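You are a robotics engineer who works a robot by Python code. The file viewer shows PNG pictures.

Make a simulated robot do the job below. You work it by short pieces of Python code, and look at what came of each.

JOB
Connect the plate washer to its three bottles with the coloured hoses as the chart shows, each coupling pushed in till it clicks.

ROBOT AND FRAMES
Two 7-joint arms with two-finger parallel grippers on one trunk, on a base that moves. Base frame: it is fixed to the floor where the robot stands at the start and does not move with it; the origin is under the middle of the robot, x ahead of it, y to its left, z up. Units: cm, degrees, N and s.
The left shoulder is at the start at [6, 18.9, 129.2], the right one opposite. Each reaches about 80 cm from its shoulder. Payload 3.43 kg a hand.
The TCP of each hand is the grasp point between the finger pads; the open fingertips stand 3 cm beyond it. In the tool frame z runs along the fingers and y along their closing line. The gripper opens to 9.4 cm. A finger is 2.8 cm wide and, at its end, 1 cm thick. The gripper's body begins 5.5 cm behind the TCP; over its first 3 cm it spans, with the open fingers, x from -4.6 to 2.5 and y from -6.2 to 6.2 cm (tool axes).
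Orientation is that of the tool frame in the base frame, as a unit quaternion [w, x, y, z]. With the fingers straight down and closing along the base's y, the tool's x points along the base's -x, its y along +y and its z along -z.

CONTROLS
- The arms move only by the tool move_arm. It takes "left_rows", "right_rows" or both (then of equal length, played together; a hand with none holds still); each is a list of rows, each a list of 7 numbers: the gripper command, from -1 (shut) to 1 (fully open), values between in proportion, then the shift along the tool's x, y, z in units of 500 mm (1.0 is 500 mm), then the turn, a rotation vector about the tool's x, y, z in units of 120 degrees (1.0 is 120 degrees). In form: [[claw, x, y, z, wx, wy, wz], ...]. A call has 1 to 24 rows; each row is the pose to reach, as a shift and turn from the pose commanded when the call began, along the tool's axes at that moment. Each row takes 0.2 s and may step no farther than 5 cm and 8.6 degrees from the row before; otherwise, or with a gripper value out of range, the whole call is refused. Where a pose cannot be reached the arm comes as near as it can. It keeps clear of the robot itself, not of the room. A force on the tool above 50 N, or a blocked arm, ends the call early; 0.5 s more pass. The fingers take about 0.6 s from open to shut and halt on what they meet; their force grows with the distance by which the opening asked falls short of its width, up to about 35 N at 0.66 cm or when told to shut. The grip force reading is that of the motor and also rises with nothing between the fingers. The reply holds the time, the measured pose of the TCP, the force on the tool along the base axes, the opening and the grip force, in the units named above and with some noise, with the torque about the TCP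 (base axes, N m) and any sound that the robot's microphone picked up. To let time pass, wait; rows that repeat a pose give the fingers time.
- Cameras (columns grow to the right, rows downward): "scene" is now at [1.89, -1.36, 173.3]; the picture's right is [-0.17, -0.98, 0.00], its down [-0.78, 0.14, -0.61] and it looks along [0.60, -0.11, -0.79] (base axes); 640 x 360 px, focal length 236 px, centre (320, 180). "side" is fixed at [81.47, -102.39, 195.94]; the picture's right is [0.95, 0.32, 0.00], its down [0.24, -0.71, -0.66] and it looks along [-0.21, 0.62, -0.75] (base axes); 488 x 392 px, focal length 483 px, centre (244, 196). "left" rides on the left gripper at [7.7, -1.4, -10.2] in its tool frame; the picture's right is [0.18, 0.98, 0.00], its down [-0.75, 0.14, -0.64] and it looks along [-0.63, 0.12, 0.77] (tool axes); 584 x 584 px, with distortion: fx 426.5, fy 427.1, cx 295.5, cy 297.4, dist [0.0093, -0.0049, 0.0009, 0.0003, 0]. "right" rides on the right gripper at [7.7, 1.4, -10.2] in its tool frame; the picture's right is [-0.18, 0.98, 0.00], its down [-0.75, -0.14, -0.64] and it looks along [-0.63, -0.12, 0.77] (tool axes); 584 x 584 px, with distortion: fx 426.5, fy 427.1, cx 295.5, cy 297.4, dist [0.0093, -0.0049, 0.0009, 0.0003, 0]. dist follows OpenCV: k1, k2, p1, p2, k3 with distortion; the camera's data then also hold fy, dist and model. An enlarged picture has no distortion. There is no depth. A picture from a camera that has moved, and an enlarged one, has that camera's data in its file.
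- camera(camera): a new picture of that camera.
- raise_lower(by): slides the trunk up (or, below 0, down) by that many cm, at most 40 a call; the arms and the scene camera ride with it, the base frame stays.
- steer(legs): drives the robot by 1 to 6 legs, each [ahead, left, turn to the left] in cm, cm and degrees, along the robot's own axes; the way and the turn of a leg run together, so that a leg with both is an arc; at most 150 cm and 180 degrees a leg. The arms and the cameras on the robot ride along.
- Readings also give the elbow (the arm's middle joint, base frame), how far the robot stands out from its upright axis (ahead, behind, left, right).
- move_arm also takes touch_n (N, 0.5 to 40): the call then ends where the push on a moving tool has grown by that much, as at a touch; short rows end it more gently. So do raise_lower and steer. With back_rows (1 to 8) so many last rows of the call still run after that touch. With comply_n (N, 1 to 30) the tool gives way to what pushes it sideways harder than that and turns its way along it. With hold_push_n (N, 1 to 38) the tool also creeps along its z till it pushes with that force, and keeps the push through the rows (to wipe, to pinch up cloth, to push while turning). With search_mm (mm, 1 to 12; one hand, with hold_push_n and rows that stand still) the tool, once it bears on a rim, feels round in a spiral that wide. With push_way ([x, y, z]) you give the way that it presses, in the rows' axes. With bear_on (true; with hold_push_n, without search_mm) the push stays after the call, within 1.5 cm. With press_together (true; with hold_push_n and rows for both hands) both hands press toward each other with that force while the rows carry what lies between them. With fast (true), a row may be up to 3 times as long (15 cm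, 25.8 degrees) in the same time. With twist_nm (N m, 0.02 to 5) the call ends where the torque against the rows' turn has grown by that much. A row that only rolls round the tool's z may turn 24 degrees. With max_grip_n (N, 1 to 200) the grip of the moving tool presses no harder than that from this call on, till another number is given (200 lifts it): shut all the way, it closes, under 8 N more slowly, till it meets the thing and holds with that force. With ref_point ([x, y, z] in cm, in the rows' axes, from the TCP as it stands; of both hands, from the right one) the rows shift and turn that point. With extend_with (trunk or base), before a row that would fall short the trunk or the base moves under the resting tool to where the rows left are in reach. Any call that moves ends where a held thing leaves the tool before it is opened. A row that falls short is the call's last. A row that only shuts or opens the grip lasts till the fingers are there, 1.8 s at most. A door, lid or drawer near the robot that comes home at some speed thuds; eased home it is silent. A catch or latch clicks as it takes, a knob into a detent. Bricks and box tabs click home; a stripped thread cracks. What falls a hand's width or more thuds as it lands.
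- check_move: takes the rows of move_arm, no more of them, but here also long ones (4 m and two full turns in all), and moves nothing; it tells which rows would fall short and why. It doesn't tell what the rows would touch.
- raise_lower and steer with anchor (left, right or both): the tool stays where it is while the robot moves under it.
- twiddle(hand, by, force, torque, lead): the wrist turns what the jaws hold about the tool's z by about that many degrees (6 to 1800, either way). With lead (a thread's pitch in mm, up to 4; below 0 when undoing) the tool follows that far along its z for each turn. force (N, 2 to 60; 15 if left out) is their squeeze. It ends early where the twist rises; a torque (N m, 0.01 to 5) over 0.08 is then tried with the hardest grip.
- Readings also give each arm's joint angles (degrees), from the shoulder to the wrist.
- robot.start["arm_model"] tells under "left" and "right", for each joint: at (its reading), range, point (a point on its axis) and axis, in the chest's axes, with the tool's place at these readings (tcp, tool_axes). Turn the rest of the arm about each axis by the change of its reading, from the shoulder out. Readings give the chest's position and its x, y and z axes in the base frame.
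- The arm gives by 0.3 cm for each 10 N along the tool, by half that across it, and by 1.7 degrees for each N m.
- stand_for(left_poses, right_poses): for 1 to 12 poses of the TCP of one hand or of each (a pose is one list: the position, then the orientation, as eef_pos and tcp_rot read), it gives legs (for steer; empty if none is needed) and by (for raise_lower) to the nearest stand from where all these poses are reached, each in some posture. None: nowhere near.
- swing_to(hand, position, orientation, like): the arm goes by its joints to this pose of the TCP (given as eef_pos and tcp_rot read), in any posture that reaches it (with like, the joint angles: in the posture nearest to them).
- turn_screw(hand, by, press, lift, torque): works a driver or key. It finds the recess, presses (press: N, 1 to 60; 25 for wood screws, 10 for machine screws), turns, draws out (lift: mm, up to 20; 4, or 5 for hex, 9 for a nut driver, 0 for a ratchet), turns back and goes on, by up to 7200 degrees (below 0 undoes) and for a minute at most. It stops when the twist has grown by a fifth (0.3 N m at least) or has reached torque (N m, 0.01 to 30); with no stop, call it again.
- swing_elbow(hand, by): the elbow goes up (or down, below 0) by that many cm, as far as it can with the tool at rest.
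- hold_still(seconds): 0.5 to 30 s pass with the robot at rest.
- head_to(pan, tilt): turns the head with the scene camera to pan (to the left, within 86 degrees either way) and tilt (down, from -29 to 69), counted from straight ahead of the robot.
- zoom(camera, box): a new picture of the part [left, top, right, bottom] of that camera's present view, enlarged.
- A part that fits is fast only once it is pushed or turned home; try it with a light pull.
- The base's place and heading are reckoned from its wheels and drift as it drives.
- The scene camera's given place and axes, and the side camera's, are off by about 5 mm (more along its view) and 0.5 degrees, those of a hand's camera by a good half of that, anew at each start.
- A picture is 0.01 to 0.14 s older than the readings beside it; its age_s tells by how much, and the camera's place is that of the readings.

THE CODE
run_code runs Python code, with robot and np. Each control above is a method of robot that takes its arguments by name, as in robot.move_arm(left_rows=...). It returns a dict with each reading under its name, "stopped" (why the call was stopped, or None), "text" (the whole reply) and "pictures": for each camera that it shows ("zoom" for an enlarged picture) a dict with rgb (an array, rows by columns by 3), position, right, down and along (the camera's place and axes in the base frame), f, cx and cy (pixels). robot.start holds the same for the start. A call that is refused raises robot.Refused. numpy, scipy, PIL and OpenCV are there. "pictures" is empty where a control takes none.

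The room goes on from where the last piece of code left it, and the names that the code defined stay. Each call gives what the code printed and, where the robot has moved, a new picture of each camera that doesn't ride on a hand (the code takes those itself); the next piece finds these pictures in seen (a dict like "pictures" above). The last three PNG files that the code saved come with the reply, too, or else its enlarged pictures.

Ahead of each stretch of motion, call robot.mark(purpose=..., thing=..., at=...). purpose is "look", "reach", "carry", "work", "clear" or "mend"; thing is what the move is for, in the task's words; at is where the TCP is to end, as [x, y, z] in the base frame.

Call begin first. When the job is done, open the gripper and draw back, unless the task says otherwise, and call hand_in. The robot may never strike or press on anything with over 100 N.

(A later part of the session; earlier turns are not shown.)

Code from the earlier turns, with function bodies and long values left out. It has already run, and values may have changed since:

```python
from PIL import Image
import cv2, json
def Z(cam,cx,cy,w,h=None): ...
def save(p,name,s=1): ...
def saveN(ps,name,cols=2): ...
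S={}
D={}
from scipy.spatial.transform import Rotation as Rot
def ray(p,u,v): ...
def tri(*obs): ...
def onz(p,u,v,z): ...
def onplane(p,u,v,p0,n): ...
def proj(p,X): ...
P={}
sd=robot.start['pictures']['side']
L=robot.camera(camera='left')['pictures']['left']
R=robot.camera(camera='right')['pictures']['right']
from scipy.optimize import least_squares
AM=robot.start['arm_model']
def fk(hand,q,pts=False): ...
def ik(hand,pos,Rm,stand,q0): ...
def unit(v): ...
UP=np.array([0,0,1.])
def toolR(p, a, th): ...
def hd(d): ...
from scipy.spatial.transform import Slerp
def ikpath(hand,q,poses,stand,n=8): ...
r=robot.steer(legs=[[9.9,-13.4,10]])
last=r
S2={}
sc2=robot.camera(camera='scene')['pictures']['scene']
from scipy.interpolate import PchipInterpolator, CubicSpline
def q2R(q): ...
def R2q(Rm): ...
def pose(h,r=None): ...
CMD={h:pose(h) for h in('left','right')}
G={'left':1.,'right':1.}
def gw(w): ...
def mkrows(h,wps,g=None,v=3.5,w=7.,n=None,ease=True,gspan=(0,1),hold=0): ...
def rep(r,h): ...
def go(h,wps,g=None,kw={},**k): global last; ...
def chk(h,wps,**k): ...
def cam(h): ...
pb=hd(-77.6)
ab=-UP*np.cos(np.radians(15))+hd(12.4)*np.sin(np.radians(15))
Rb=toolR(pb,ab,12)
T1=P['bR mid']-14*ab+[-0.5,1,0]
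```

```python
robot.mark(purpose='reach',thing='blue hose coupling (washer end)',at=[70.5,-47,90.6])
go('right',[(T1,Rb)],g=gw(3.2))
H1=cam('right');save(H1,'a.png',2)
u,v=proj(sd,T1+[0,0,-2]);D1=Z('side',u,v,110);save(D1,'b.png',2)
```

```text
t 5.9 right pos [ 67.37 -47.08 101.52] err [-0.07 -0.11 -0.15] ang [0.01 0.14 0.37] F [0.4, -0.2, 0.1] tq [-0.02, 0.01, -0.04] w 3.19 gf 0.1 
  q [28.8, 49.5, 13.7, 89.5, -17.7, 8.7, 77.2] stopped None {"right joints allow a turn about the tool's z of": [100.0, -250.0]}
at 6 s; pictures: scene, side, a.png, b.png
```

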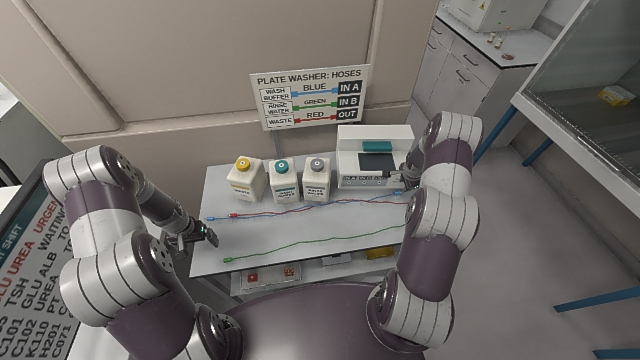

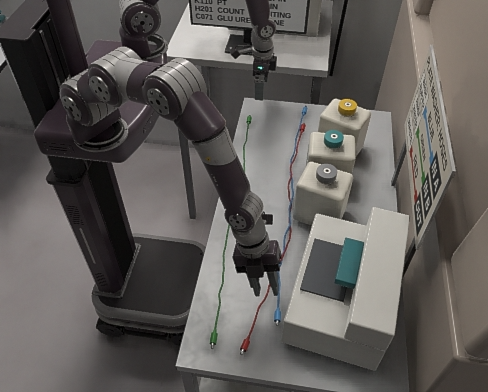

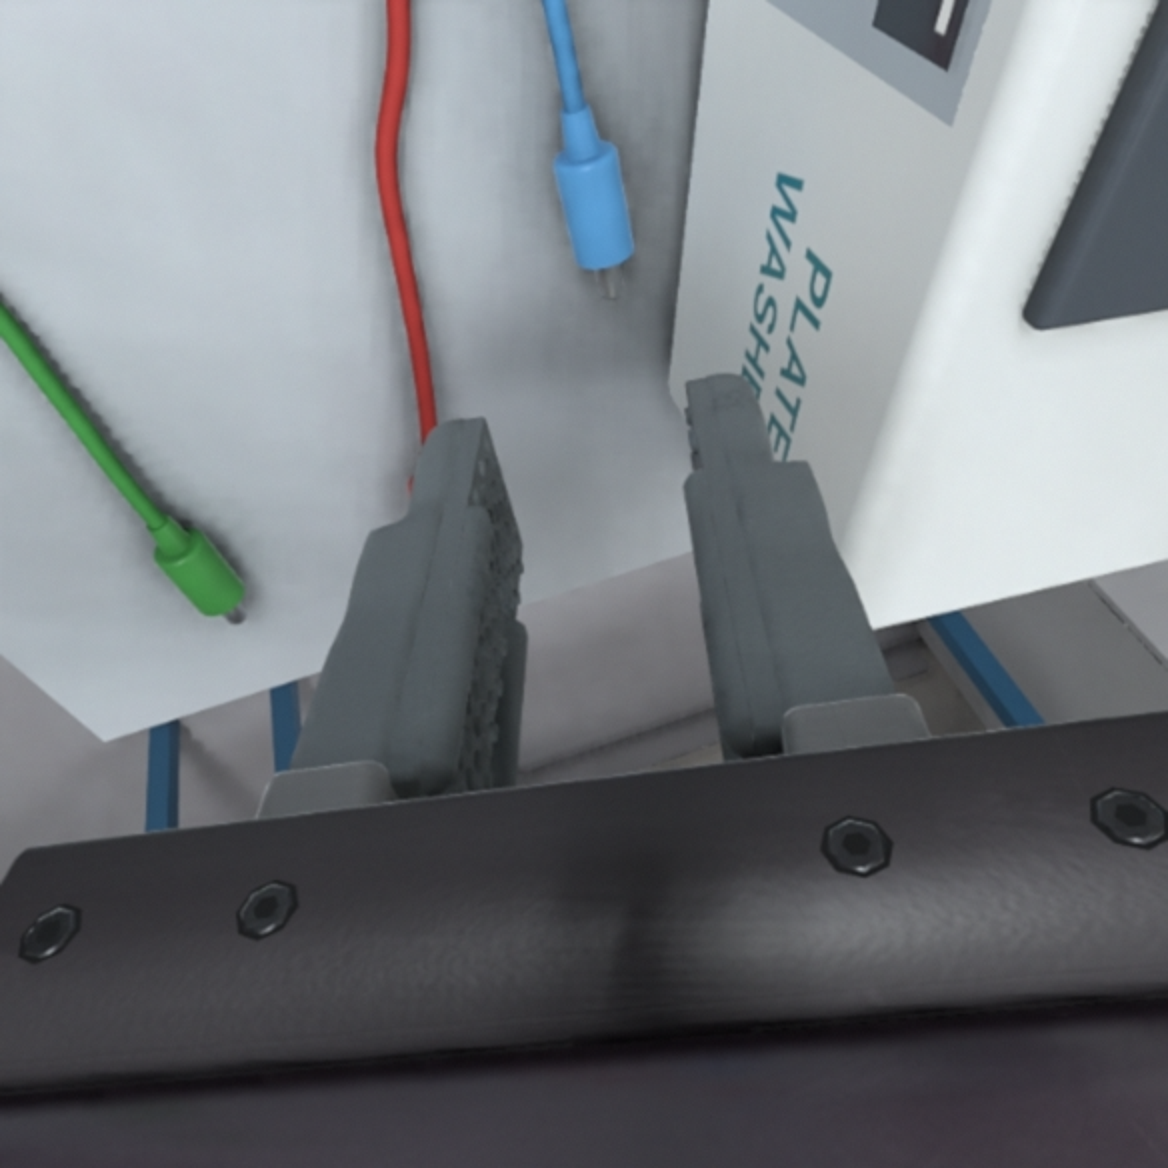

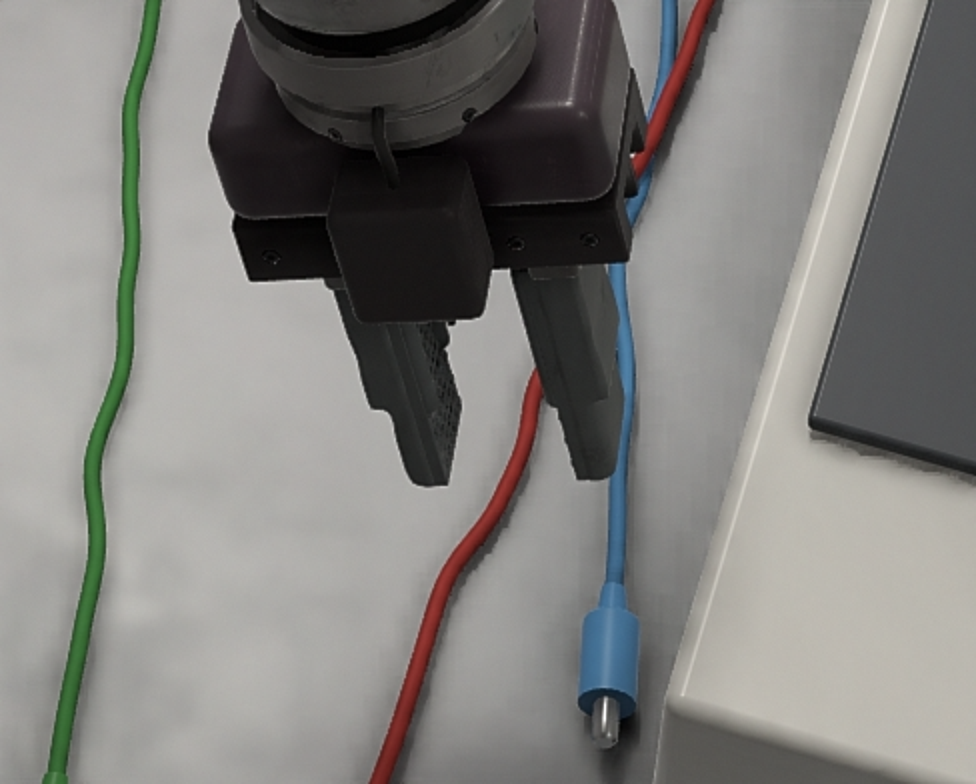

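```python
r1=last;T,Rm=pose('right')
def tw(x,h='right',r=None):T,Rm=pose(h,r);return T+Rm@np.array(x,float)
def wt(X,h='right',r=None):T,Rm=pose(h,r);return Rm.T@(np.array(X)-T)
print('cam in tool',wt(H1['position']),Rm.T@H1['right'],Rm.T@H1['down'],Rm.T@H1['along'])
for x in[(1.4,-1.6,3),(1.4,1.6,3),(-1.4,-1.6,3),(-1.4,1.6,3),(2.5,-5,-5.5),(2.5,0,-5.5),(2.5,5,-5.5),(-2.5,-5,-5.5),(-2.5,5,-5.5)]:
    print(x,2*proj(H1,tw(x)),2*proj(D1,tw(x)))
for uv in[(484,418),(686,381)]:print('tip',wt(onplane(H1,uv[0]/2,uv[1]/2,tw([0,0,3]),Rm[:,2])))
for uv in[(22,850),(1160,713)]:print('body',wt(onplane(H1,uv[0]/2,uv[1]/2,tw([0,0,-5.5]),Rm[:,2])))
for uv in[(446,485),(579,478)]:print('side tip',wt(onplane(D1,uv[0]/2,uv[1]/2,tw([0,0,3]),Rm[:,2])))
for uv in[(249,281),(630,259)]:print('side body',wt(onplane(D1,uv[0]/2,uv[1]/2,tw([0,0,-5.5]),Rm[:,2])))
print('bR mid',tri((H1,594/2,205/2),(D['rends'],421,120)),tri((H1,594/2,205/2),(S2['rends'],237,122)),onz(H1,594/2,205/2,88.1))
print('gR mid',tri((H1,199/2,574/2),(D['rends'],75,240)),tri((H1,199/2,574/2),(S2['rends'],435,286)),onz(H1,199/2,574/2,88.1))
print('washer bottom',onz(H1,668/2,385/2,87.9),onz(H1,708/2,2/2,87.9))
print('washer top',onz(H1,873/2,628/2,98.4))
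HZ=robot.zoom(camera='right',box=[240,40,360,160])['pictures']['zoom'];save(HZ,'a.png',2)
print({k:v for k,v in HZ.items() if k!='rgb'})
```

```text
cam in tool [  7.63   1.41 -10.31] [-0.19  0.98  0.  ] [-0.75 -0.14 -0.64] [-0.63 -0.12  0.77]
(1.4, -1.6, 3) [485.11 391.4 ] [456.8  400.68]
(1.4, 1.6, 3) [672.5  358.41] [576.73 395.22]
(-1.4, -1.6, 3) [523.86 524.26] [442.75 482.23]
(-1.4, 1.6, 3) [691.26 498.17] [565.01 477.28]
(2.5, -5, -5.5) [ -4.14 781.66] [262.38 142.48]
(2.5, 0, -5.5) [539.   711.02] [453.48 130.55]
(2.5, 5, -5.5) [1182.05  629.01] [649.24 118.33]
(-2.5, -5, -5.5) [ 242.31 1024.62] [228.86 284.99]
(-2.5, 5, -5.5) [1071.04  952.32] [629.77 263.53]
tip [ 0.92 -1.75  3.  ]
tip [0.96 1.77 3.  ]
body [ 1.49 -5.41 -5.5 ]
body [ 1.53  5.06 -5.5 ]
side tip [-1.51 -1.5   3.  ]
side tip [-1.46  1.97  3.  ]
side body [-2.41 -4.5  -5.5 ]
side body [-2.36  5.   -5.5 ]
bR mid (array([ 71.37, -47.73,  88.93]), [0.13, 0.13]) (array([ 71.09, -47.34,  89.07]), [0.34, 0.34]) [ 71.51 -48.16  88.1 ]
gR mid (array([ 58.74, -57.96,  89.15]), [0.22, 0.22]) (array([ 58.54, -57.08,  89.57]), [0.4, 0.4]) [ 58.21 -59.    88.1 ]
washer bottom [ 74.37 -54.5   87.9 ] [ 74.25 -43.71  87.9 ]
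washer top [ 76.56 -55.61  98.4 ]
{'position': array([ 64.45, -37.9 , 110.1 ]), 'right': array([0.96, 0.03, 0.29]), 'down': array([-0.2 , -0.66,  0.72]), 'along': array([ 0.21, -0.75, -0.63]), 'f': 2077.5, 'cx': 270.2, 'cy': 1251.3, 'age_s': 0.037}
at 6 s; pictures: a.png
```

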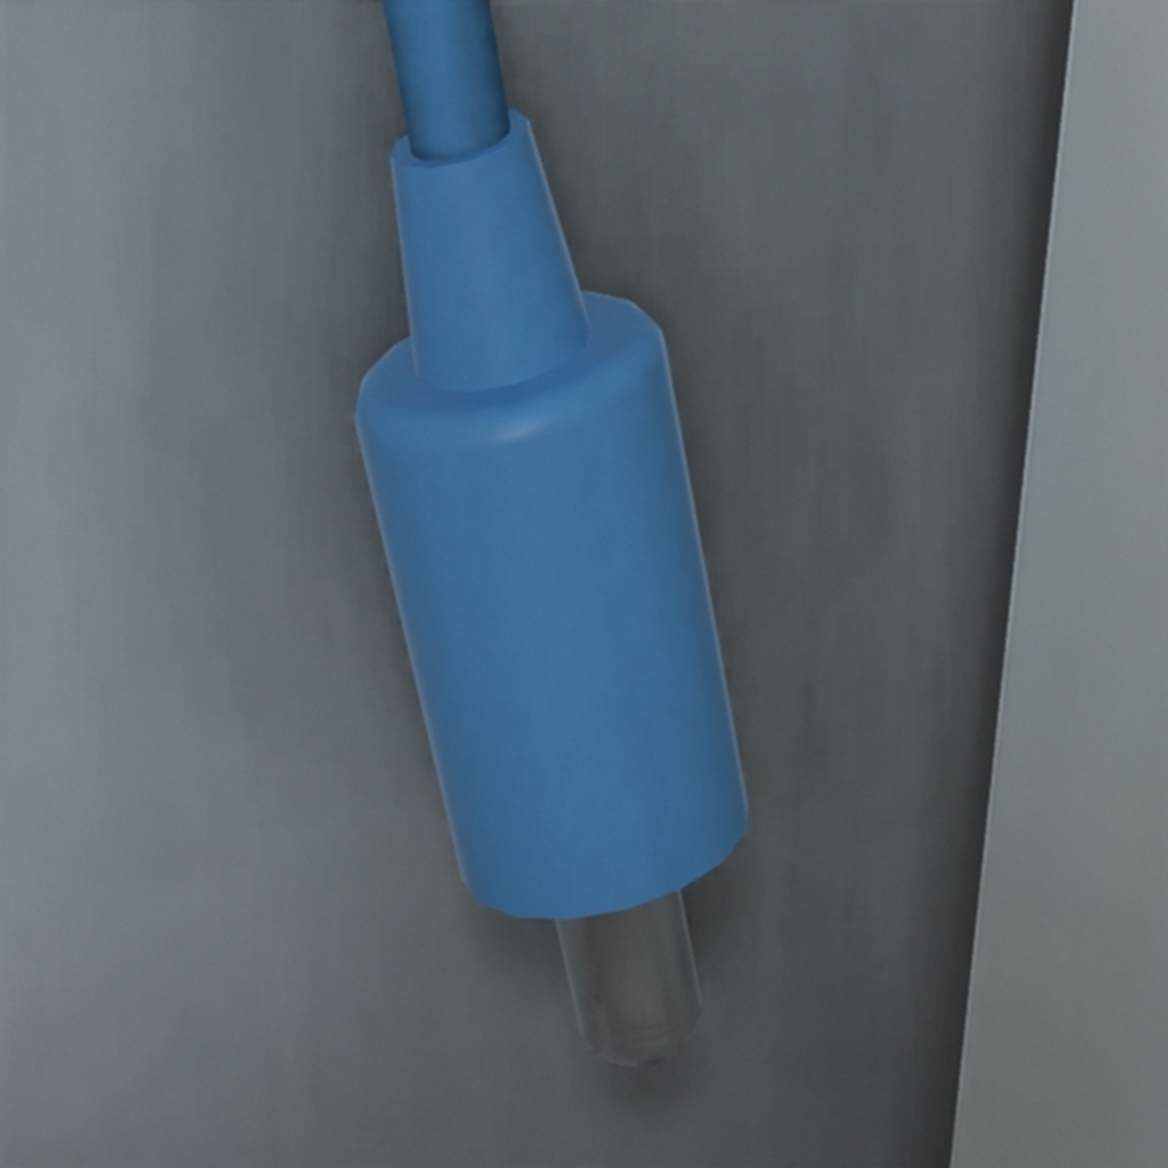

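```python
def gam(p,g=0.55,s=1):
    im=(255*(p['rgb']/255.)**g).astype(np.uint8)
    return cv2.resize(im,None,fx=s,fy=s,interpolation=cv2.INTER_CUBIC) if s!=1 else im
rs=[robot.camera(camera='right') for i in range(5)]
np.set_printoptions(precision=3)
for r in rs:print(r['time'],r['right_eef_pos'],r['right_tcp_rot'],r['pictures']['right']['position'],r['pictures']['right']['along'],r['left_eef_pos'])
np.set_printoptions(precision=2)
L1=cam('left');H1=cam('right')
def ZP(c,X,w):
    u,v=proj(cam(c),X);W,Hh={'scene':(640,360),'side':(488,392)}.get(c,(584,584));h=w*Hh/W
    return Z(c,float(np.clip(u,w/2,W-w/2)),float(np.clip(v,h/2,Hh-h/2)),w)
D['lg2']=ZP('side',tw([0,0,-3],'left'),70);S2['lg']=ZP('scene',tw([0,0,-3],'left'),64)
S2['rg']=ZP('scene',tw([0,0,-3],'right'),64)
saveN([gam(D['lg2'],s=1.5),gam(S2['lg'],s=1.5)],'a.png')
saveN([gam(L1,.7),gam(S2['rg'])],'b.png')
Image.fromarray(gam(D1,.45,2)).save('c.png')
```

```text
Traceback (most recent call last):
  File "code12", line 7, in <module>
    for r in rs:print(r['time'],r['right_eef_pos'],r['right_tcp_rot'],r['pictures']['right']['position'],r['pictures']['right']['along'],r['left_eef_pos'])
                      ~^^^^^^^^
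KeyError: 'time'
at 6 s; pictures: none, as the robot has not moved
```

```python
for r in rs:print(r['pictures']['right']['position'],r['pictures']['right']['along'])
np.set_printoptions(precision=2)
L1=cam('left');H1=cam('right')
def ZP(c,X,w):
    u,v=proj(cam(c),X);W,Hh={'scene':(640,360),'side':(488,392)}.get(c,(584,584));h=w*Hh/W
    return Z(c,float(np.clip(u,w/2,W-w/2)),float(np.clip(v,h/2,Hh-h/2)),w)
D['lg2']=ZP('side',tw([0,0,-3],'left'),70);S2['lg']=ZP('scene',tw([0,0,-3],'left'),64)
S2['rg']=ZP('scene',tw([0,0,-3],'right'),64)
saveN([gam(D['lg2'],s=1.5),gam(S2['lg'],s=1.5)],'a.png')
saveN([gam(L1,.7),gam(S2['rg'])],'b.png')
Image.fromarray(gam(D1,.45,2)).save('c.png')
for h,p,r in[('left',L,robot.start),('right',R,robot.start),('left',L1,last),('right',H1,last)]:
    T,Rm=pose(h,r);print(h,wt(p['position'],h,r),(Rm.T@np.c_[p['right'],p['down'],p['along']]).T.round(4).tolist())
```

```text
[ 64.45 -37.9  110.1 ] [ 0.214 -0.748 -0.628]
[ 64.45 -37.9  110.1 ] [ 0.214 -0.748 -0.628]
[ 64.45 -37.9  110.1 ] [ 0.214 -0.748 -0.628]
[ 64.45 -37.9  110.1 ] [ 0.214 -0.748 -0.628]
[ 64.45 -37.9  110.1 ] [ 0.214 -0.748 -0.628]
left [  7.51  -1.65 -10.15] [[0.1868, 0.9824, -0.0007], [-0.7528, 0.1427, -0.6426], [-0.6313, 0.1205, 0.7662]]
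right [  7.79   1.31 -10.2 ] [[-0.1877, 0.9822, 0.0031], [-0.7529, -0.1417, -0.6426], [-0.6307, -0.1229, 0.7662]]
left [  7.69  -1.5  -10.15] [[0.182, 0.9833, -0.0012], [-0.7555, 0.1391, -0.6403], [-0.6294, 0.1175, 0.7682]]
right [  7.63   1.41 -10.31] [[-0.1852, 0.9827, 0.0003], [-0.7525, -0.1416, -0.6433], [-0.6321, -0.1194, 0.7656]]
at 6 s; pictures: a.png, b.png, c.png
```

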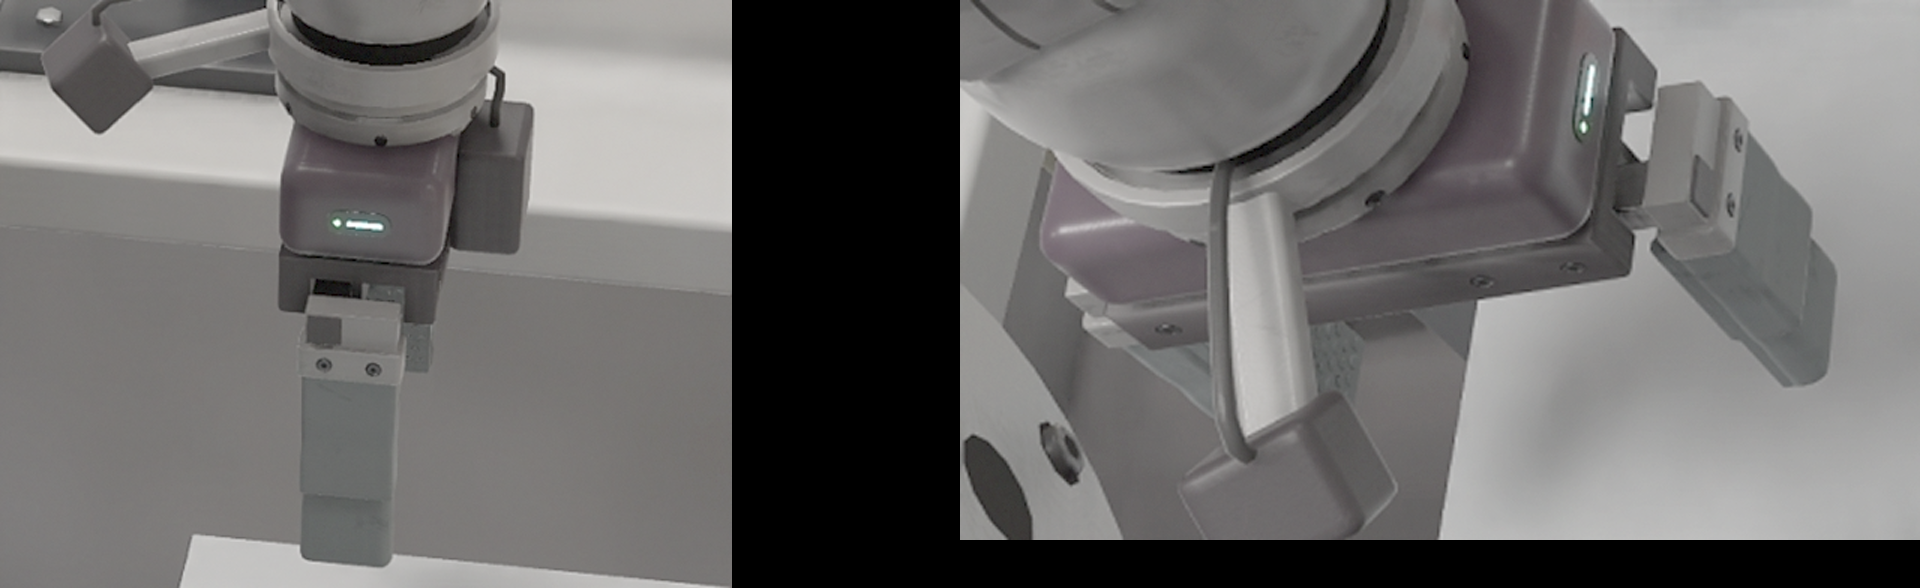

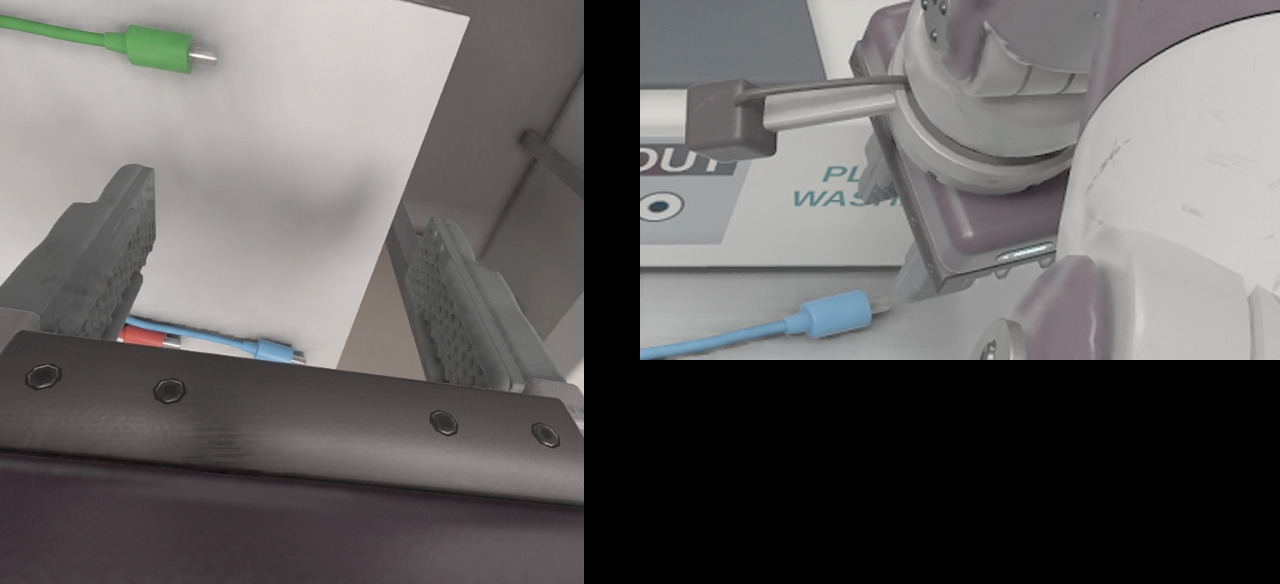

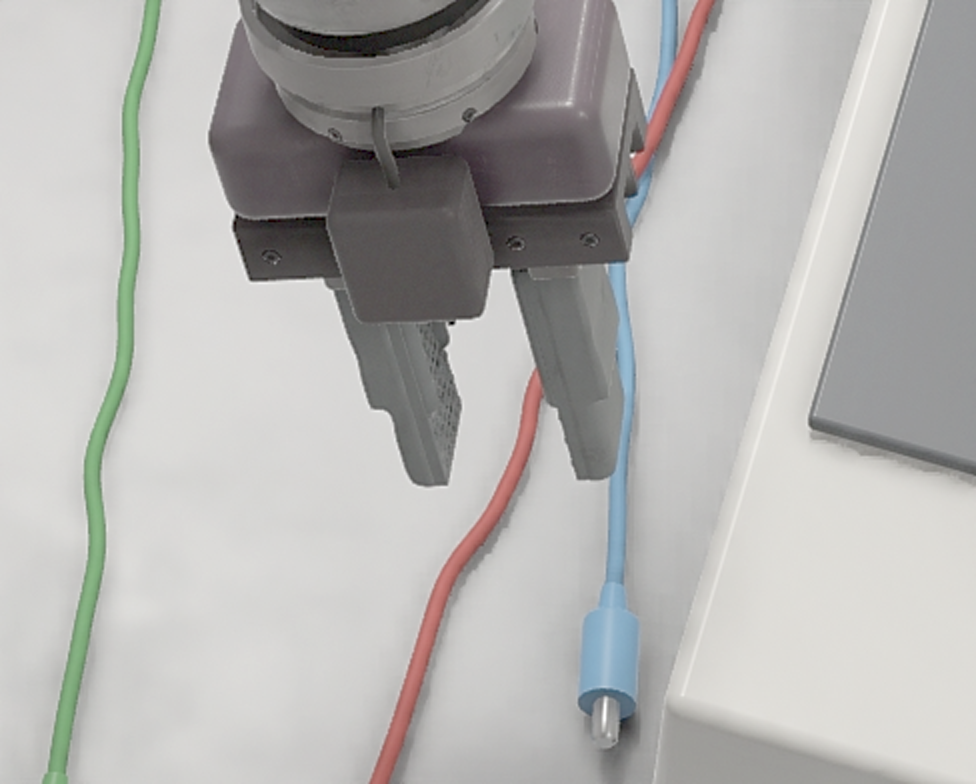

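```python
def mount(h):
    s=1 if h=='right' else -1;az=np.radians(10.65)*s;e=np.array([np.cos(az),np.sin(az),0]);t=np.radians(40)
    al=-np.sin(t)*e+np.cos(t)*UP;ri=np.array([-np.sin(az),np.cos(az),0]);return 7.8*e+[0,0,-10.2],np.c_[ri,np.cross(al,ri),al]
def camR(p):
    U,_,V=np.linalg.svd(np.c_[p['right'],p['down'],p['along']]);return U@V
def toolof(p,h):
    c,Rc=mount(h);Rt=camR(p)@Rc.T;return np.array(p['position'])-Rt@c,Rt
OFF={c:np.zeros(6) for c in('scene','side','left','right')};ODO=np.zeros(3)
def odo(T,Rm,o):
    Rz=Rot.from_euler('z',o[2],degrees=True).as_matrix();return Rz@T+[o[0],o[1],0],Rz@Rm
def cor(p,c,pre=False,off=None,o=None):
    off=OFF[c] if off is None else off;o=ODO if o is None else o
    Rc=camR(p);T=np.array(p['position'])+Rc@off[:3];Rc=Rc@Rot.from_rotvec(off[3:],degrees=True).as_matrix()
    if pre and c!='side':T,Rc=odo(T,Rc,o)
    q=dict(p);q.update(position=T,right=Rc[:,0],down=Rc[:,1],along=Rc[:,2]);return q
TP={'L0':(toolof(L,'left'),True,9.41),'R0':(toolof(R,'right'),True,9.43),'L1':(toolof(L1,'left'),False,9.41),'R1':(toolof(H1,'right'),False,3.19)}
OBS=[]
def ob(p,c,pre,s,d,tp=None,o=(0,0)):
    OBS.append((p,c,pre,tp,{k:((v[0]-o[0])/s,(v[1]-o[1])/s) for k,v in d.items()}))
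ob(D1,'side',0,2,{('s1',-1,-1):(271.5,257.5),('s2',-1,1):(516.5,243.5),('s1',-1,1):(590,240),('b',-1,-1):(249,281),('b',-1,1):(630,259),('f',-1,-1):(446,485),('f',-1,1):(579,478)},'R1')
ob(H1,'right',0,2,{('s1',1,-1):(50,933),('s2',1,-1):(267,909),('s2',1,1):(856,846),('s1',1,1):(1130,817),('b',1,-1):(22,850),('f',1,-1):(484,418),('f',1,1):(686,381)},'R1')
ob(R,'right',1,1,{('f',1,-1):(154,224),('f',1,1):(442,172)},'R0')
ob(L1,'left',0,1,{('s1',1,-1):(43.5,376.5),('s2',1,-1):(169.5,390.5),('s2',1,1):(443.5,422.5),('s1',1,1):(545.5,434.5),('b',1,-1):(20,331),('b',1,1):(559,398),('f',1,-1):(153,168),('f',1,1):(431,217)},'L1')
ob(S2['lg'],'scene',0,1.5,{('s1',1,-1):(1573,267),('s2',1,-1):(1481,281),('s1',1,1):(1167,328),('b',1,-1):(1631,272),('b',-1,-1):(1656,75),('fs',1,-1):(1730,205),('fs',-1,-1):(1739,139),('led',1,-1):(1583,127)},'L1',(960,0))
ob(D['lg2'],'side',0,1.5,{('fs',1,-1):(324,365),('fs',-1,-1):(373.5,369.5),('led',1,-1):(336,223),('b',1,-1):(280,309),('b',-1,-1):(436,323)},'L1')
ob(D['rg'],'side',1,1.5,{('fs',1,-1):(196,375),('fs',-1,-1):(238,386),('led',1,-1):(186,248),('s1',-1,-1):(314,312),('s2',-1,-1):(347,274)},'R0')
ob(D['lg'],'side',1,1.5,{('fs',1,-1):(1061,408),('fs',-1,-1):(1093,414),('led',1,-1):(1074,311)},'L0',(732,0))
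ob(S['lg'],'scene',1,1,{('fs',1,-1):(1076,530),('fs',-1,-1):(1076,495),('led',1,-1):(982,489),('s1',1,-1):(975,573),('s2',1,-1):(920,580),('s1',1,1):(731,611)},'L0',(640,360))
ob(S['caps'],'scene',1,1,dict(waste=(111.5,183.5),buffer=(339,165.5),rinse=(536.5,131)))
ob(S2['caps'],'scene',0,1,dict(waste=(132,169.5),buffer=(323.5,179.5),rinse=(499,170.5)))
ob(D['caps'],'side',0,1,dict(waste=(301,37.5),buffer=(240.5,178.5),rinse=(208.5,331.5)))
ob(S['ports'],'scene',1,1,dict(A=(161,181.5),B=(268,166.5),O=(374.5,151.5),panel=(443,86),tray=(484,43)))
ob(S2['ports'],'scene',0,1,dict(A=(214,180.5),B=(321.5,180.3),O=(429,180),panel=(501,130),tray=(548,93)))
ob(S['rends'],'scene',1,1,{'gR mid':(471,243),'rR mid':(408,146),'bR mid':(226,104),'gR back':(436,255),'bR back':(192,116)})
ob(S2['rends'],'scene',0,1,{'gR mid':(436,286),'rR mid':(393,184),'bR mid':(237,122),'gR back':(399,293),'bR back':(203,128)})
ob(D['rends'],'side',0,1,{'gR mid':(75,240),'rR mid':(245,277),'bR mid':(421,120)})
ob(S['lends'],'scene',1,1,{'gL mid':(388,306),'rL mid':(364,65),'bL mid':(230,103),'gL tip':(349,319),'gL back':(427,292)})
ob(S2['lends'],'scene',0,1,{'gL mid':(340,304),'rL mid':(372,83),'bL mid':(257,100),'gL tip':(307,311),'gL back':(374,297)})
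ob(D['lends'],'side',0,1,{'gL mid':(77,167),'rL mid':(368,208),'bL mid':(377,116),'FL':(51,47)})
ob(D['lg2'],'side',0,1.5,{'FL':(193,535)})
ob(D1,'side',0,2,{'tray':(811,421),'bR mid':(609,661)})
ob(L1,'left',0,1,{'gL tip':(217,59),'gL mid':(159,49.5),'gL back':(104,40),'bL mid':(274,351),'FL':(469,16)})
ob(L,'left',1,1,{'gL tip':(80,143),'FL':(291,62)})
ob(R,'right',1,1,{'FR':(180,349),'gR mid':(246,372)})
ob(H1,'right',0,2,{'FR':(105,741),'gR mid':(199,574),'bR mid':(594,205),'gR back':(160,524),'bR back':(575,110),'panel':(951,126),'tray':(1029,328)})
ob(sd,'side',0,1,{'FR':(176,366)})
GP0={'s1':[2.3,4,-6.4],'s2':[2.3,2.2,-6.4],'b':[2.3,4.8,-5.5],'f':[1.3,0.1,3.0],'fs':[.7,6.1,-4.8],'led':[.7,4.9,-8.5]}
def BA():
    global ODO,PT,GP
    names=sorted({k for o in OBS if o[3] is None for k in o[4]})
    X0={}
    for n in names:
        X0[n]=P[n] if n in P else tri(*[(o[0],*o[4][n]) for o in OBS if n in o[4]])[0]
    cams=list(OFF);gk=list(GP0)
    x0=np.r_[np.concatenate([OFF[c] for c in cams]),ODO,np.concatenate([GP0[k] for k in gk]),np.concatenate([X0[n] for n in names])]
    loc=[{k:camR(o[0]).T@ray(o[0],*uv)[1] for k,uv in o[4].items()} for o in OBS]
    def un(x):return dict(zip(cams,x[:24].reshape(4,6))),x[24:27],dict(zip(gk,x[27:45].reshape(6,3))),dict(zip(names,x[45:].reshape(-1,3)))
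    def f(x,show=False):
        off,o,gp,X=un(x);res=[]
        for (p,c,pre,tp,d),lc in zip(OBS,loc):
            q=cor(p,c,pre,off[c],o);Rc=np.c_[q['right'],q['down'],q['along']]
            if tp:
                (T,Rm),pr,w=TP[tp]
                if pr:T,Rm=odo(T,Rm,o)
            for k in d:
                if tp:
                    g=gp[k[0]].copy()
                    if k[0]=='f':g[1]+=w/2
                    Y=T+Rm@(g*[k[1],k[2],1])
                else:Y=X[k]
                v=Rc.T@(Y-q['position']);e=np.cross(v,lc[k]);sg=np.hypot(0.06 if(tp and k[0] in'bf')else 0.025,1.0*np.linalg.norm(v)/p['f'])
                res+=list(e/sg)
                if show and np.linalg.norm(e)/sg>2:print('  res',c,k,round(np.linalg.norm(e),2))
        for c in cams:res+=list(off[c]/(np.array([.5,.5,.8,.5,.5,.5])*(1 if c in('scene','side')else .6)))
        res+=list(o/[.3,.3,.3])+[(gp['f'][2]-2.95)/.06,(gp['f'][0]-1.3)/.08,(gp['b'][2]+5.5)/.3,(gp['s1'][0]-gp['s2'][0])/.01,(gp['s1'][2]-gp['s2'][2])/.01]
        for grp in(['waste','buffer','rinse'],['A','B','O'],['FL','FR'],[n for n in names if n.endswith('mid')]):
            z=np.array([X[n][2] for n in grp]);res+=list((z-z.mean())/.02)
        res+=[(X[n][0]-X['panel'][0])/.1 for n in 'ABO']+list((X['A']+X['O']-2*X['B'])/.01)
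        return np.array(res)
    s=least_squares(f,x0,loss='soft_l1');f(s.x,True)
    off,ODO,GP,PT=un(s.x);OFF.update(off);sg=np.sqrt(np.diag(np.linalg.inv(s.jac.T@s.jac)));so,_,_,sp=un(sg)
    for c in cams:print(c,OFF[c],so[c])
    print('odo',ODO,GP)
    for n in names:print(n,PT[n],sp[n])
BA()
print(toolof(H1,'right')[0],CMD['right'][0])
```

```text
res scene ('fs', 1, -1) 0.11
  res scene ('led', 1, -1) 0.1
  res left bL mid 0.23
scene [ 0.36 -0.01 -1.26  0.05 -0.06 -0.09] [0.26 0.18 0.1  0.11 0.14 0.05]
side [-0.49 -0.02  0.23  0.05  0.08 -0.05] [0.15 0.14 0.11 0.05 0.07 0.06]
left [ 0.21  0.03 -0.32 -0.14 -0.04 -0.05] [0.03 0.07 0.09 0.17 0.17 0.14]
right [-0.16 -0.3   0.15 -0.1   0.08  0.14] [0.03 0.07 0.09 0.14 0.11 0.15]
odo [ 0.17 -0.03 -0.18] {'s1': array([ 2.48,  3.93, -6.51]), 's2': array([ 2.48,  2.16, -6.51]), 'b': array([ 2.35,  4.71, -5.62]), 'f': array([1.34, 0.12, 2.96]), 'fs': array([ 0.74,  6.33, -4.96]), 'led': array([ 0.7 ,  4.81, -8.93])}
A [ 73.42 -26.26  93.61] [0.28 0.1  0.37]
B [ 73.47 -32.76  93.61] [0.28 0.11 0.37]
FL [35.74 32.02 87.87] [0.05 0.07 0.14]
FR [ 52.57 -66.46  87.88] [0.11 0.13 0.14]
O [ 73.51 -39.25  93.61] [0.28 0.14 0.37]
bL mid [58.28 30.69 88.94] [0.07 0.07 0.12]
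bR back [ 70.57 -45.29  88.97] [0.12 0.1  0.24]
bR mid [ 71.13 -47.62  88.95] [0.05 0.05 0.12]
buffer [ 72.44   1.14 106.02] [0.06 0.07 0.13]
gL back [42.07 17.38 88.77] [0.08 0.06 0.2 ]
gL mid [41.55 19.72 88.94] [0.06 0.05 0.12]
gL tip [41.09 22.16 88.72] [0.07 0.05 0.17]
gR back [ 58.1  -55.49  88.88] [0.07 0.1  0.16]
gR mid [ 58.55 -57.81  88.94] [0.05 0.05 0.11]
panel [ 73.47 -42.47  98.5 ] [0.28 0.15 0.35]
rL mid [59.93 21.67 88.95] [0.07 0.07 0.12]
rR mid [ 66.07 -57.09  88.95] [0.06 0.07 0.12]
rinse [ 73.42 -12.61 106.02] [0.07 0.07 0.13]
tray [ 75.14 -45.19  99.88] [0.06 0.05 0.12]
waste [ 73.4   16.34 106.02] [0.07 0.07 0.13]
[ 67.31 -47.11 101.63] [ 67.44 -46.97 101.67]
at 6 s; pictures: none, as the robot has not moved
```

```python
def hcam(h):return cor(cam(h),h)
def hz(h,X,w):
    u,v=proj(hcam(h),X);W,Hh={'scene':(640,360),'side':(488,392)}.get(h,(584,584));hh=w*Hh/W
    return cor(Z(h,float(np.clip(u,w/2,W-w/2)),float(np.clip(v,hh/2,Hh-hh/2)),w),h)
def tool(h):return toolof(cam(h),h)
H1c=cor(H1,'right');HZc=cor(HZ,'right');D1c=cor(D1,'side')
for z in(88.3,88.8):
    print('bottom',z,onz(H1c,668/2,385/2,z),onz(H1c,708/2,2/2,z),onz(cor(S2['ports'],'scene'),160,224,z),onz(cor(S2['ports'],'scene'),630,222,z))
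for z in(99.2,99.5):print('top',onz(D1c,677/2,690/2,z),onz(D1c,880/2,5/2,z), 'sil',onz(D1c,666/2,695/2,z-.4),onz(D1c,868/2,3/2,z-.4))
def circ(c,a,r,n=40):
    a=unit(a);e=unit(np.cross(a,[.3,.5,.8]));f=np.cross(a,e);t=np.linspace(0,2*np.pi,n,endpoint=False)
    return np.array(c)+r*(np.outer(np.cos(t),e)+np.outer(np.sin(t),f))
def projN(p,X):
    c=(np.array(X)-p['position'])@np.c_[p['right'],p['down'],p['along']]
    return np.c_[p['cx']+p['f']*c[:,0]/c[:,2],p['cy']+p.get('fy',p['f'])*c[:,1]/c[:,2]]
CR,CL,PL,PR=0.9,2.6,1.2,0.38
def draw(p,items,s=2,g=1):
    im=gam(p,g,s).copy()
    for c,a,r in items:cv2.polylines(im,[((projN(p,circ(c,a,r))*s-.5)*8).astype(np.int32)],True,(255,255,0),1,cv2.LINE_AA,3)
    return im
def cpl(c,a):
    a=unit(a);c=np.array(c);return[(c+a*CL/2,a,CR),(c-a*(CL/2-.15),a,CR),(c+a*(CL/2+PL),a,.27),(c+a*(CL/2+PL-.15),a,PR),(c-a*(CL/2+1.2),a,.38)]
pb=unit(PT['bR mid']-PT['bR back']);print(np.degrees(np.arctan2(pb[1],pb[0])))
saveN([draw(HZc,cpl(PT['bR mid'],pb),1.3),draw(D1c,cpl(PT['bR mid'],pb),4)[900:,900:1600]],'a.png')
```

```text
bottom 88.3 [ 74.04 -53.93  88.3 ] [ 73.93 -43.48  88.3 ] [ 73.98 -23.41  88.3 ] [ 74.26 -53.11  88.3 ]
bottom 88.8 [ 73.82 -53.55  88.8 ] [ 73.71 -43.34  88.8 ] [ 73.62 -23.36  88.8 ] [ 73.9  -52.88  88.8 ]
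top [ 73.86 -53.11  99.2 ] [ 73.66 -31.45  99.2 ] sil [ 73.61 -53.12  98.8 ] [ 73.3  -31.19  98.8 ]
top [ 73.88 -53.26  99.5 ] [ 73.69 -31.67  99.5 ] sil [ 73.63 -53.27  99.1 ] [ 73.33 -31.41  99.1 ]
-76.55571227693954
at 6 s; pictures: a.png
```

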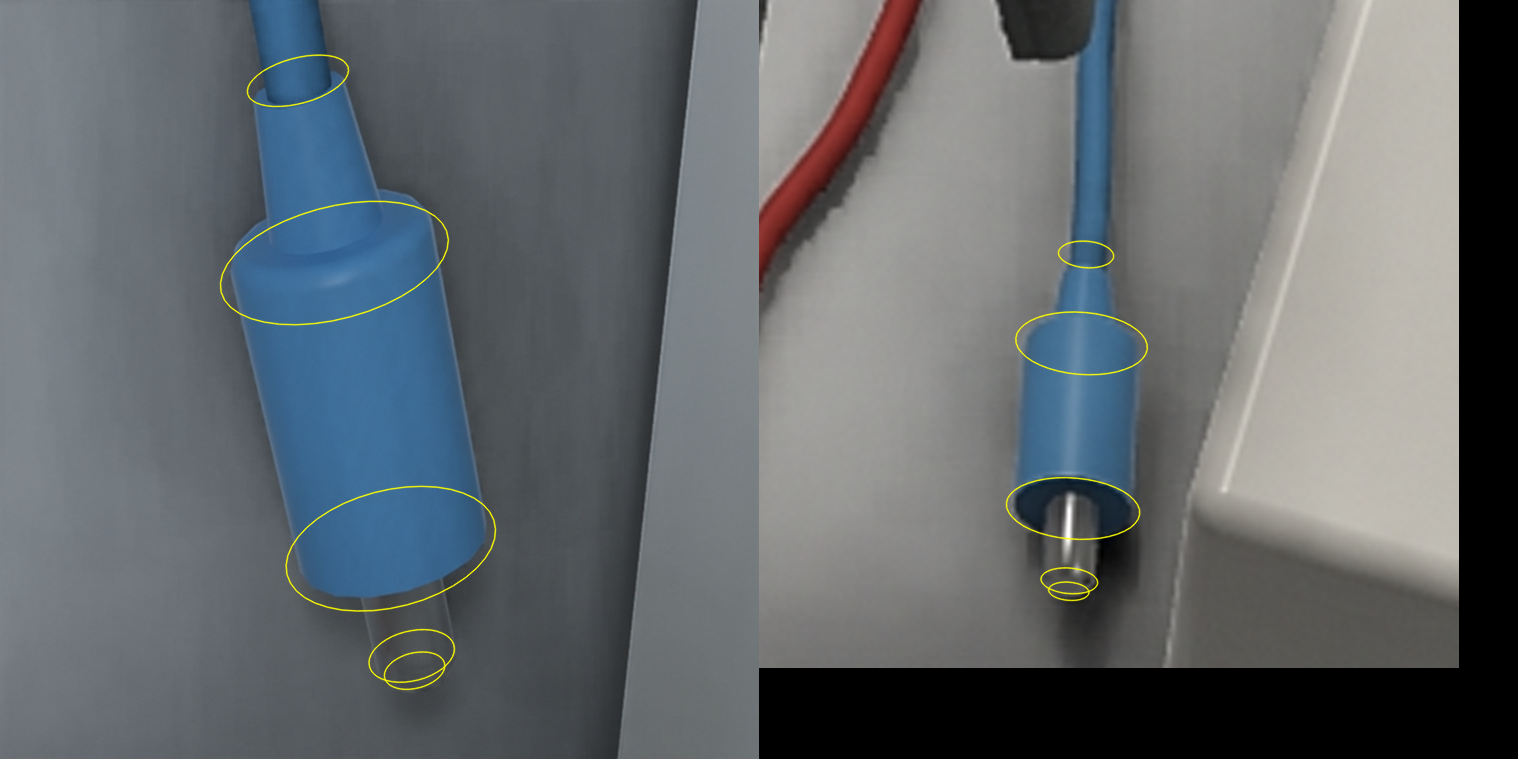

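```python
CR,CL,PL,PR=0.8,2.6,1.2,0.35;ZT=88.03
def face_x(y):return 73.32+(-31.3-y)*0.0125
def graspT(c,Rm,p,s_rear,w,clear=0.1):
    # rear lower finger corner s_rear along p from the body's middle; lowest corner 'clear' above the bench
    up=np.cross(Rm[:,1],p);up*=np.sign(up[2])
    T=np.array(c)+s_rear*p-Rm@[1.4,0,3]
    lo=min((T+Rm@[sx*1.4,sy*(w/2+.95),3])[2] for sx in(-1,1) for sy in(-1,1))
    d=(lo-ZT-clear)/up[2]
    return T-d*up,d
def clr(T,Rm,w):
    pts={'body':[(sx*2.4,4.8,-5.5) for sx in(-1,1)],'box':[(-4.6,1.8,-6.5)],'fing':[(sx*1.4,w/2+t,z) for sx in(-1,1) for t,z in[(1,3),(1.45,.6)]]}
    return {k:round(min(face_x((T+Rm@x)[1])-(T+Rm@x)[0] for x in v),2) for k,v in pts.items()}
cb=np.array([71.15,-47.65,88.83]);pb=hd(-76.5)
for th,ph in[(22,15),(28,14),(32,13.5)]:
    ab=-UP*np.cos(np.radians(ph))+hd(13.5)*np.sin(np.radians(ph));Rm=toolR(pb,ab,th);Tg,d=graspT(cb,Rm,pb,-1.05,2.1,0.03)
    print(th,ph,Tg,round(d,2),clr(Tg,Rm,2.1),ik('right',Tg,Rm,(11.08,-12.61,10.07,129.17),np.array(last['right_joint angles']))[0])
ph=14.5;ab=-UP*np.cos(np.radians(ph))+hd(13.5)*np.sin(np.radians(ph));Rb=toolR(pb,ab,26);Tg,d=graspT(cb,Rb,pb,-1.05,2.1,0.03)
go('right',[(Tg-2.5*ab,Rb)],g=gw(2.1),v=2.5)
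H2=cam('right');H2z=hz('right',cb,220)
D2=hz('side',cb+[0,0,5],90)
saveN([draw(H2z,cpl(cb,pb),1.5),gam(D2,.6,2)],'a.png');save(H2,'b.png',2)
print(tool('right')[0]-CMD['right'][0])
```

```text
22 15 [ 70.18 -46.98  91.77] 0.26 {'body': np.float64(0.29), 'box': np.float64(3.19), 'fing': np.float64(0.3)} [ 23.67  54.05  50.83  42.86 -55.52  15.79 117.64]
28 14 [ 70.16 -46.63  91.75] 0.29 {'body': np.float64(0.33), 'box': np.float64(3.29), 'fing': np.float64(0.36)} [ 20.66  53.62  55.84  37.56 -67.3   21.72 130.82]
32 13.5 [ 70.14 -46.4   91.72] 0.31 {'body': np.float64(0.37), 'box': np.float64(3.37), 'fing': np.float64(0.4)} [ 18.73  54.55  56.18  36.86 -74.02  25.65 138.57]
t 7.8 right pos [ 69.37 -46.9   94.35] err [-0.17 -0.    0.16] ang [ 0.17 -0.07  0.05] F [0.4, -0.5, 0.3] tq [0.01, 0.01, 0.02] w 2.09 gf 0.0 
  q [22.2, 46.2, 55.0, 47.8, -69.4, 18.2, 132.5] stopped None {"right joints allow a turn about the tool's z of": [70.0, -340.0]}
[-0.19 -0.02  0.24]
at 8 s; pictures: scene, side, a.png, b.png
```

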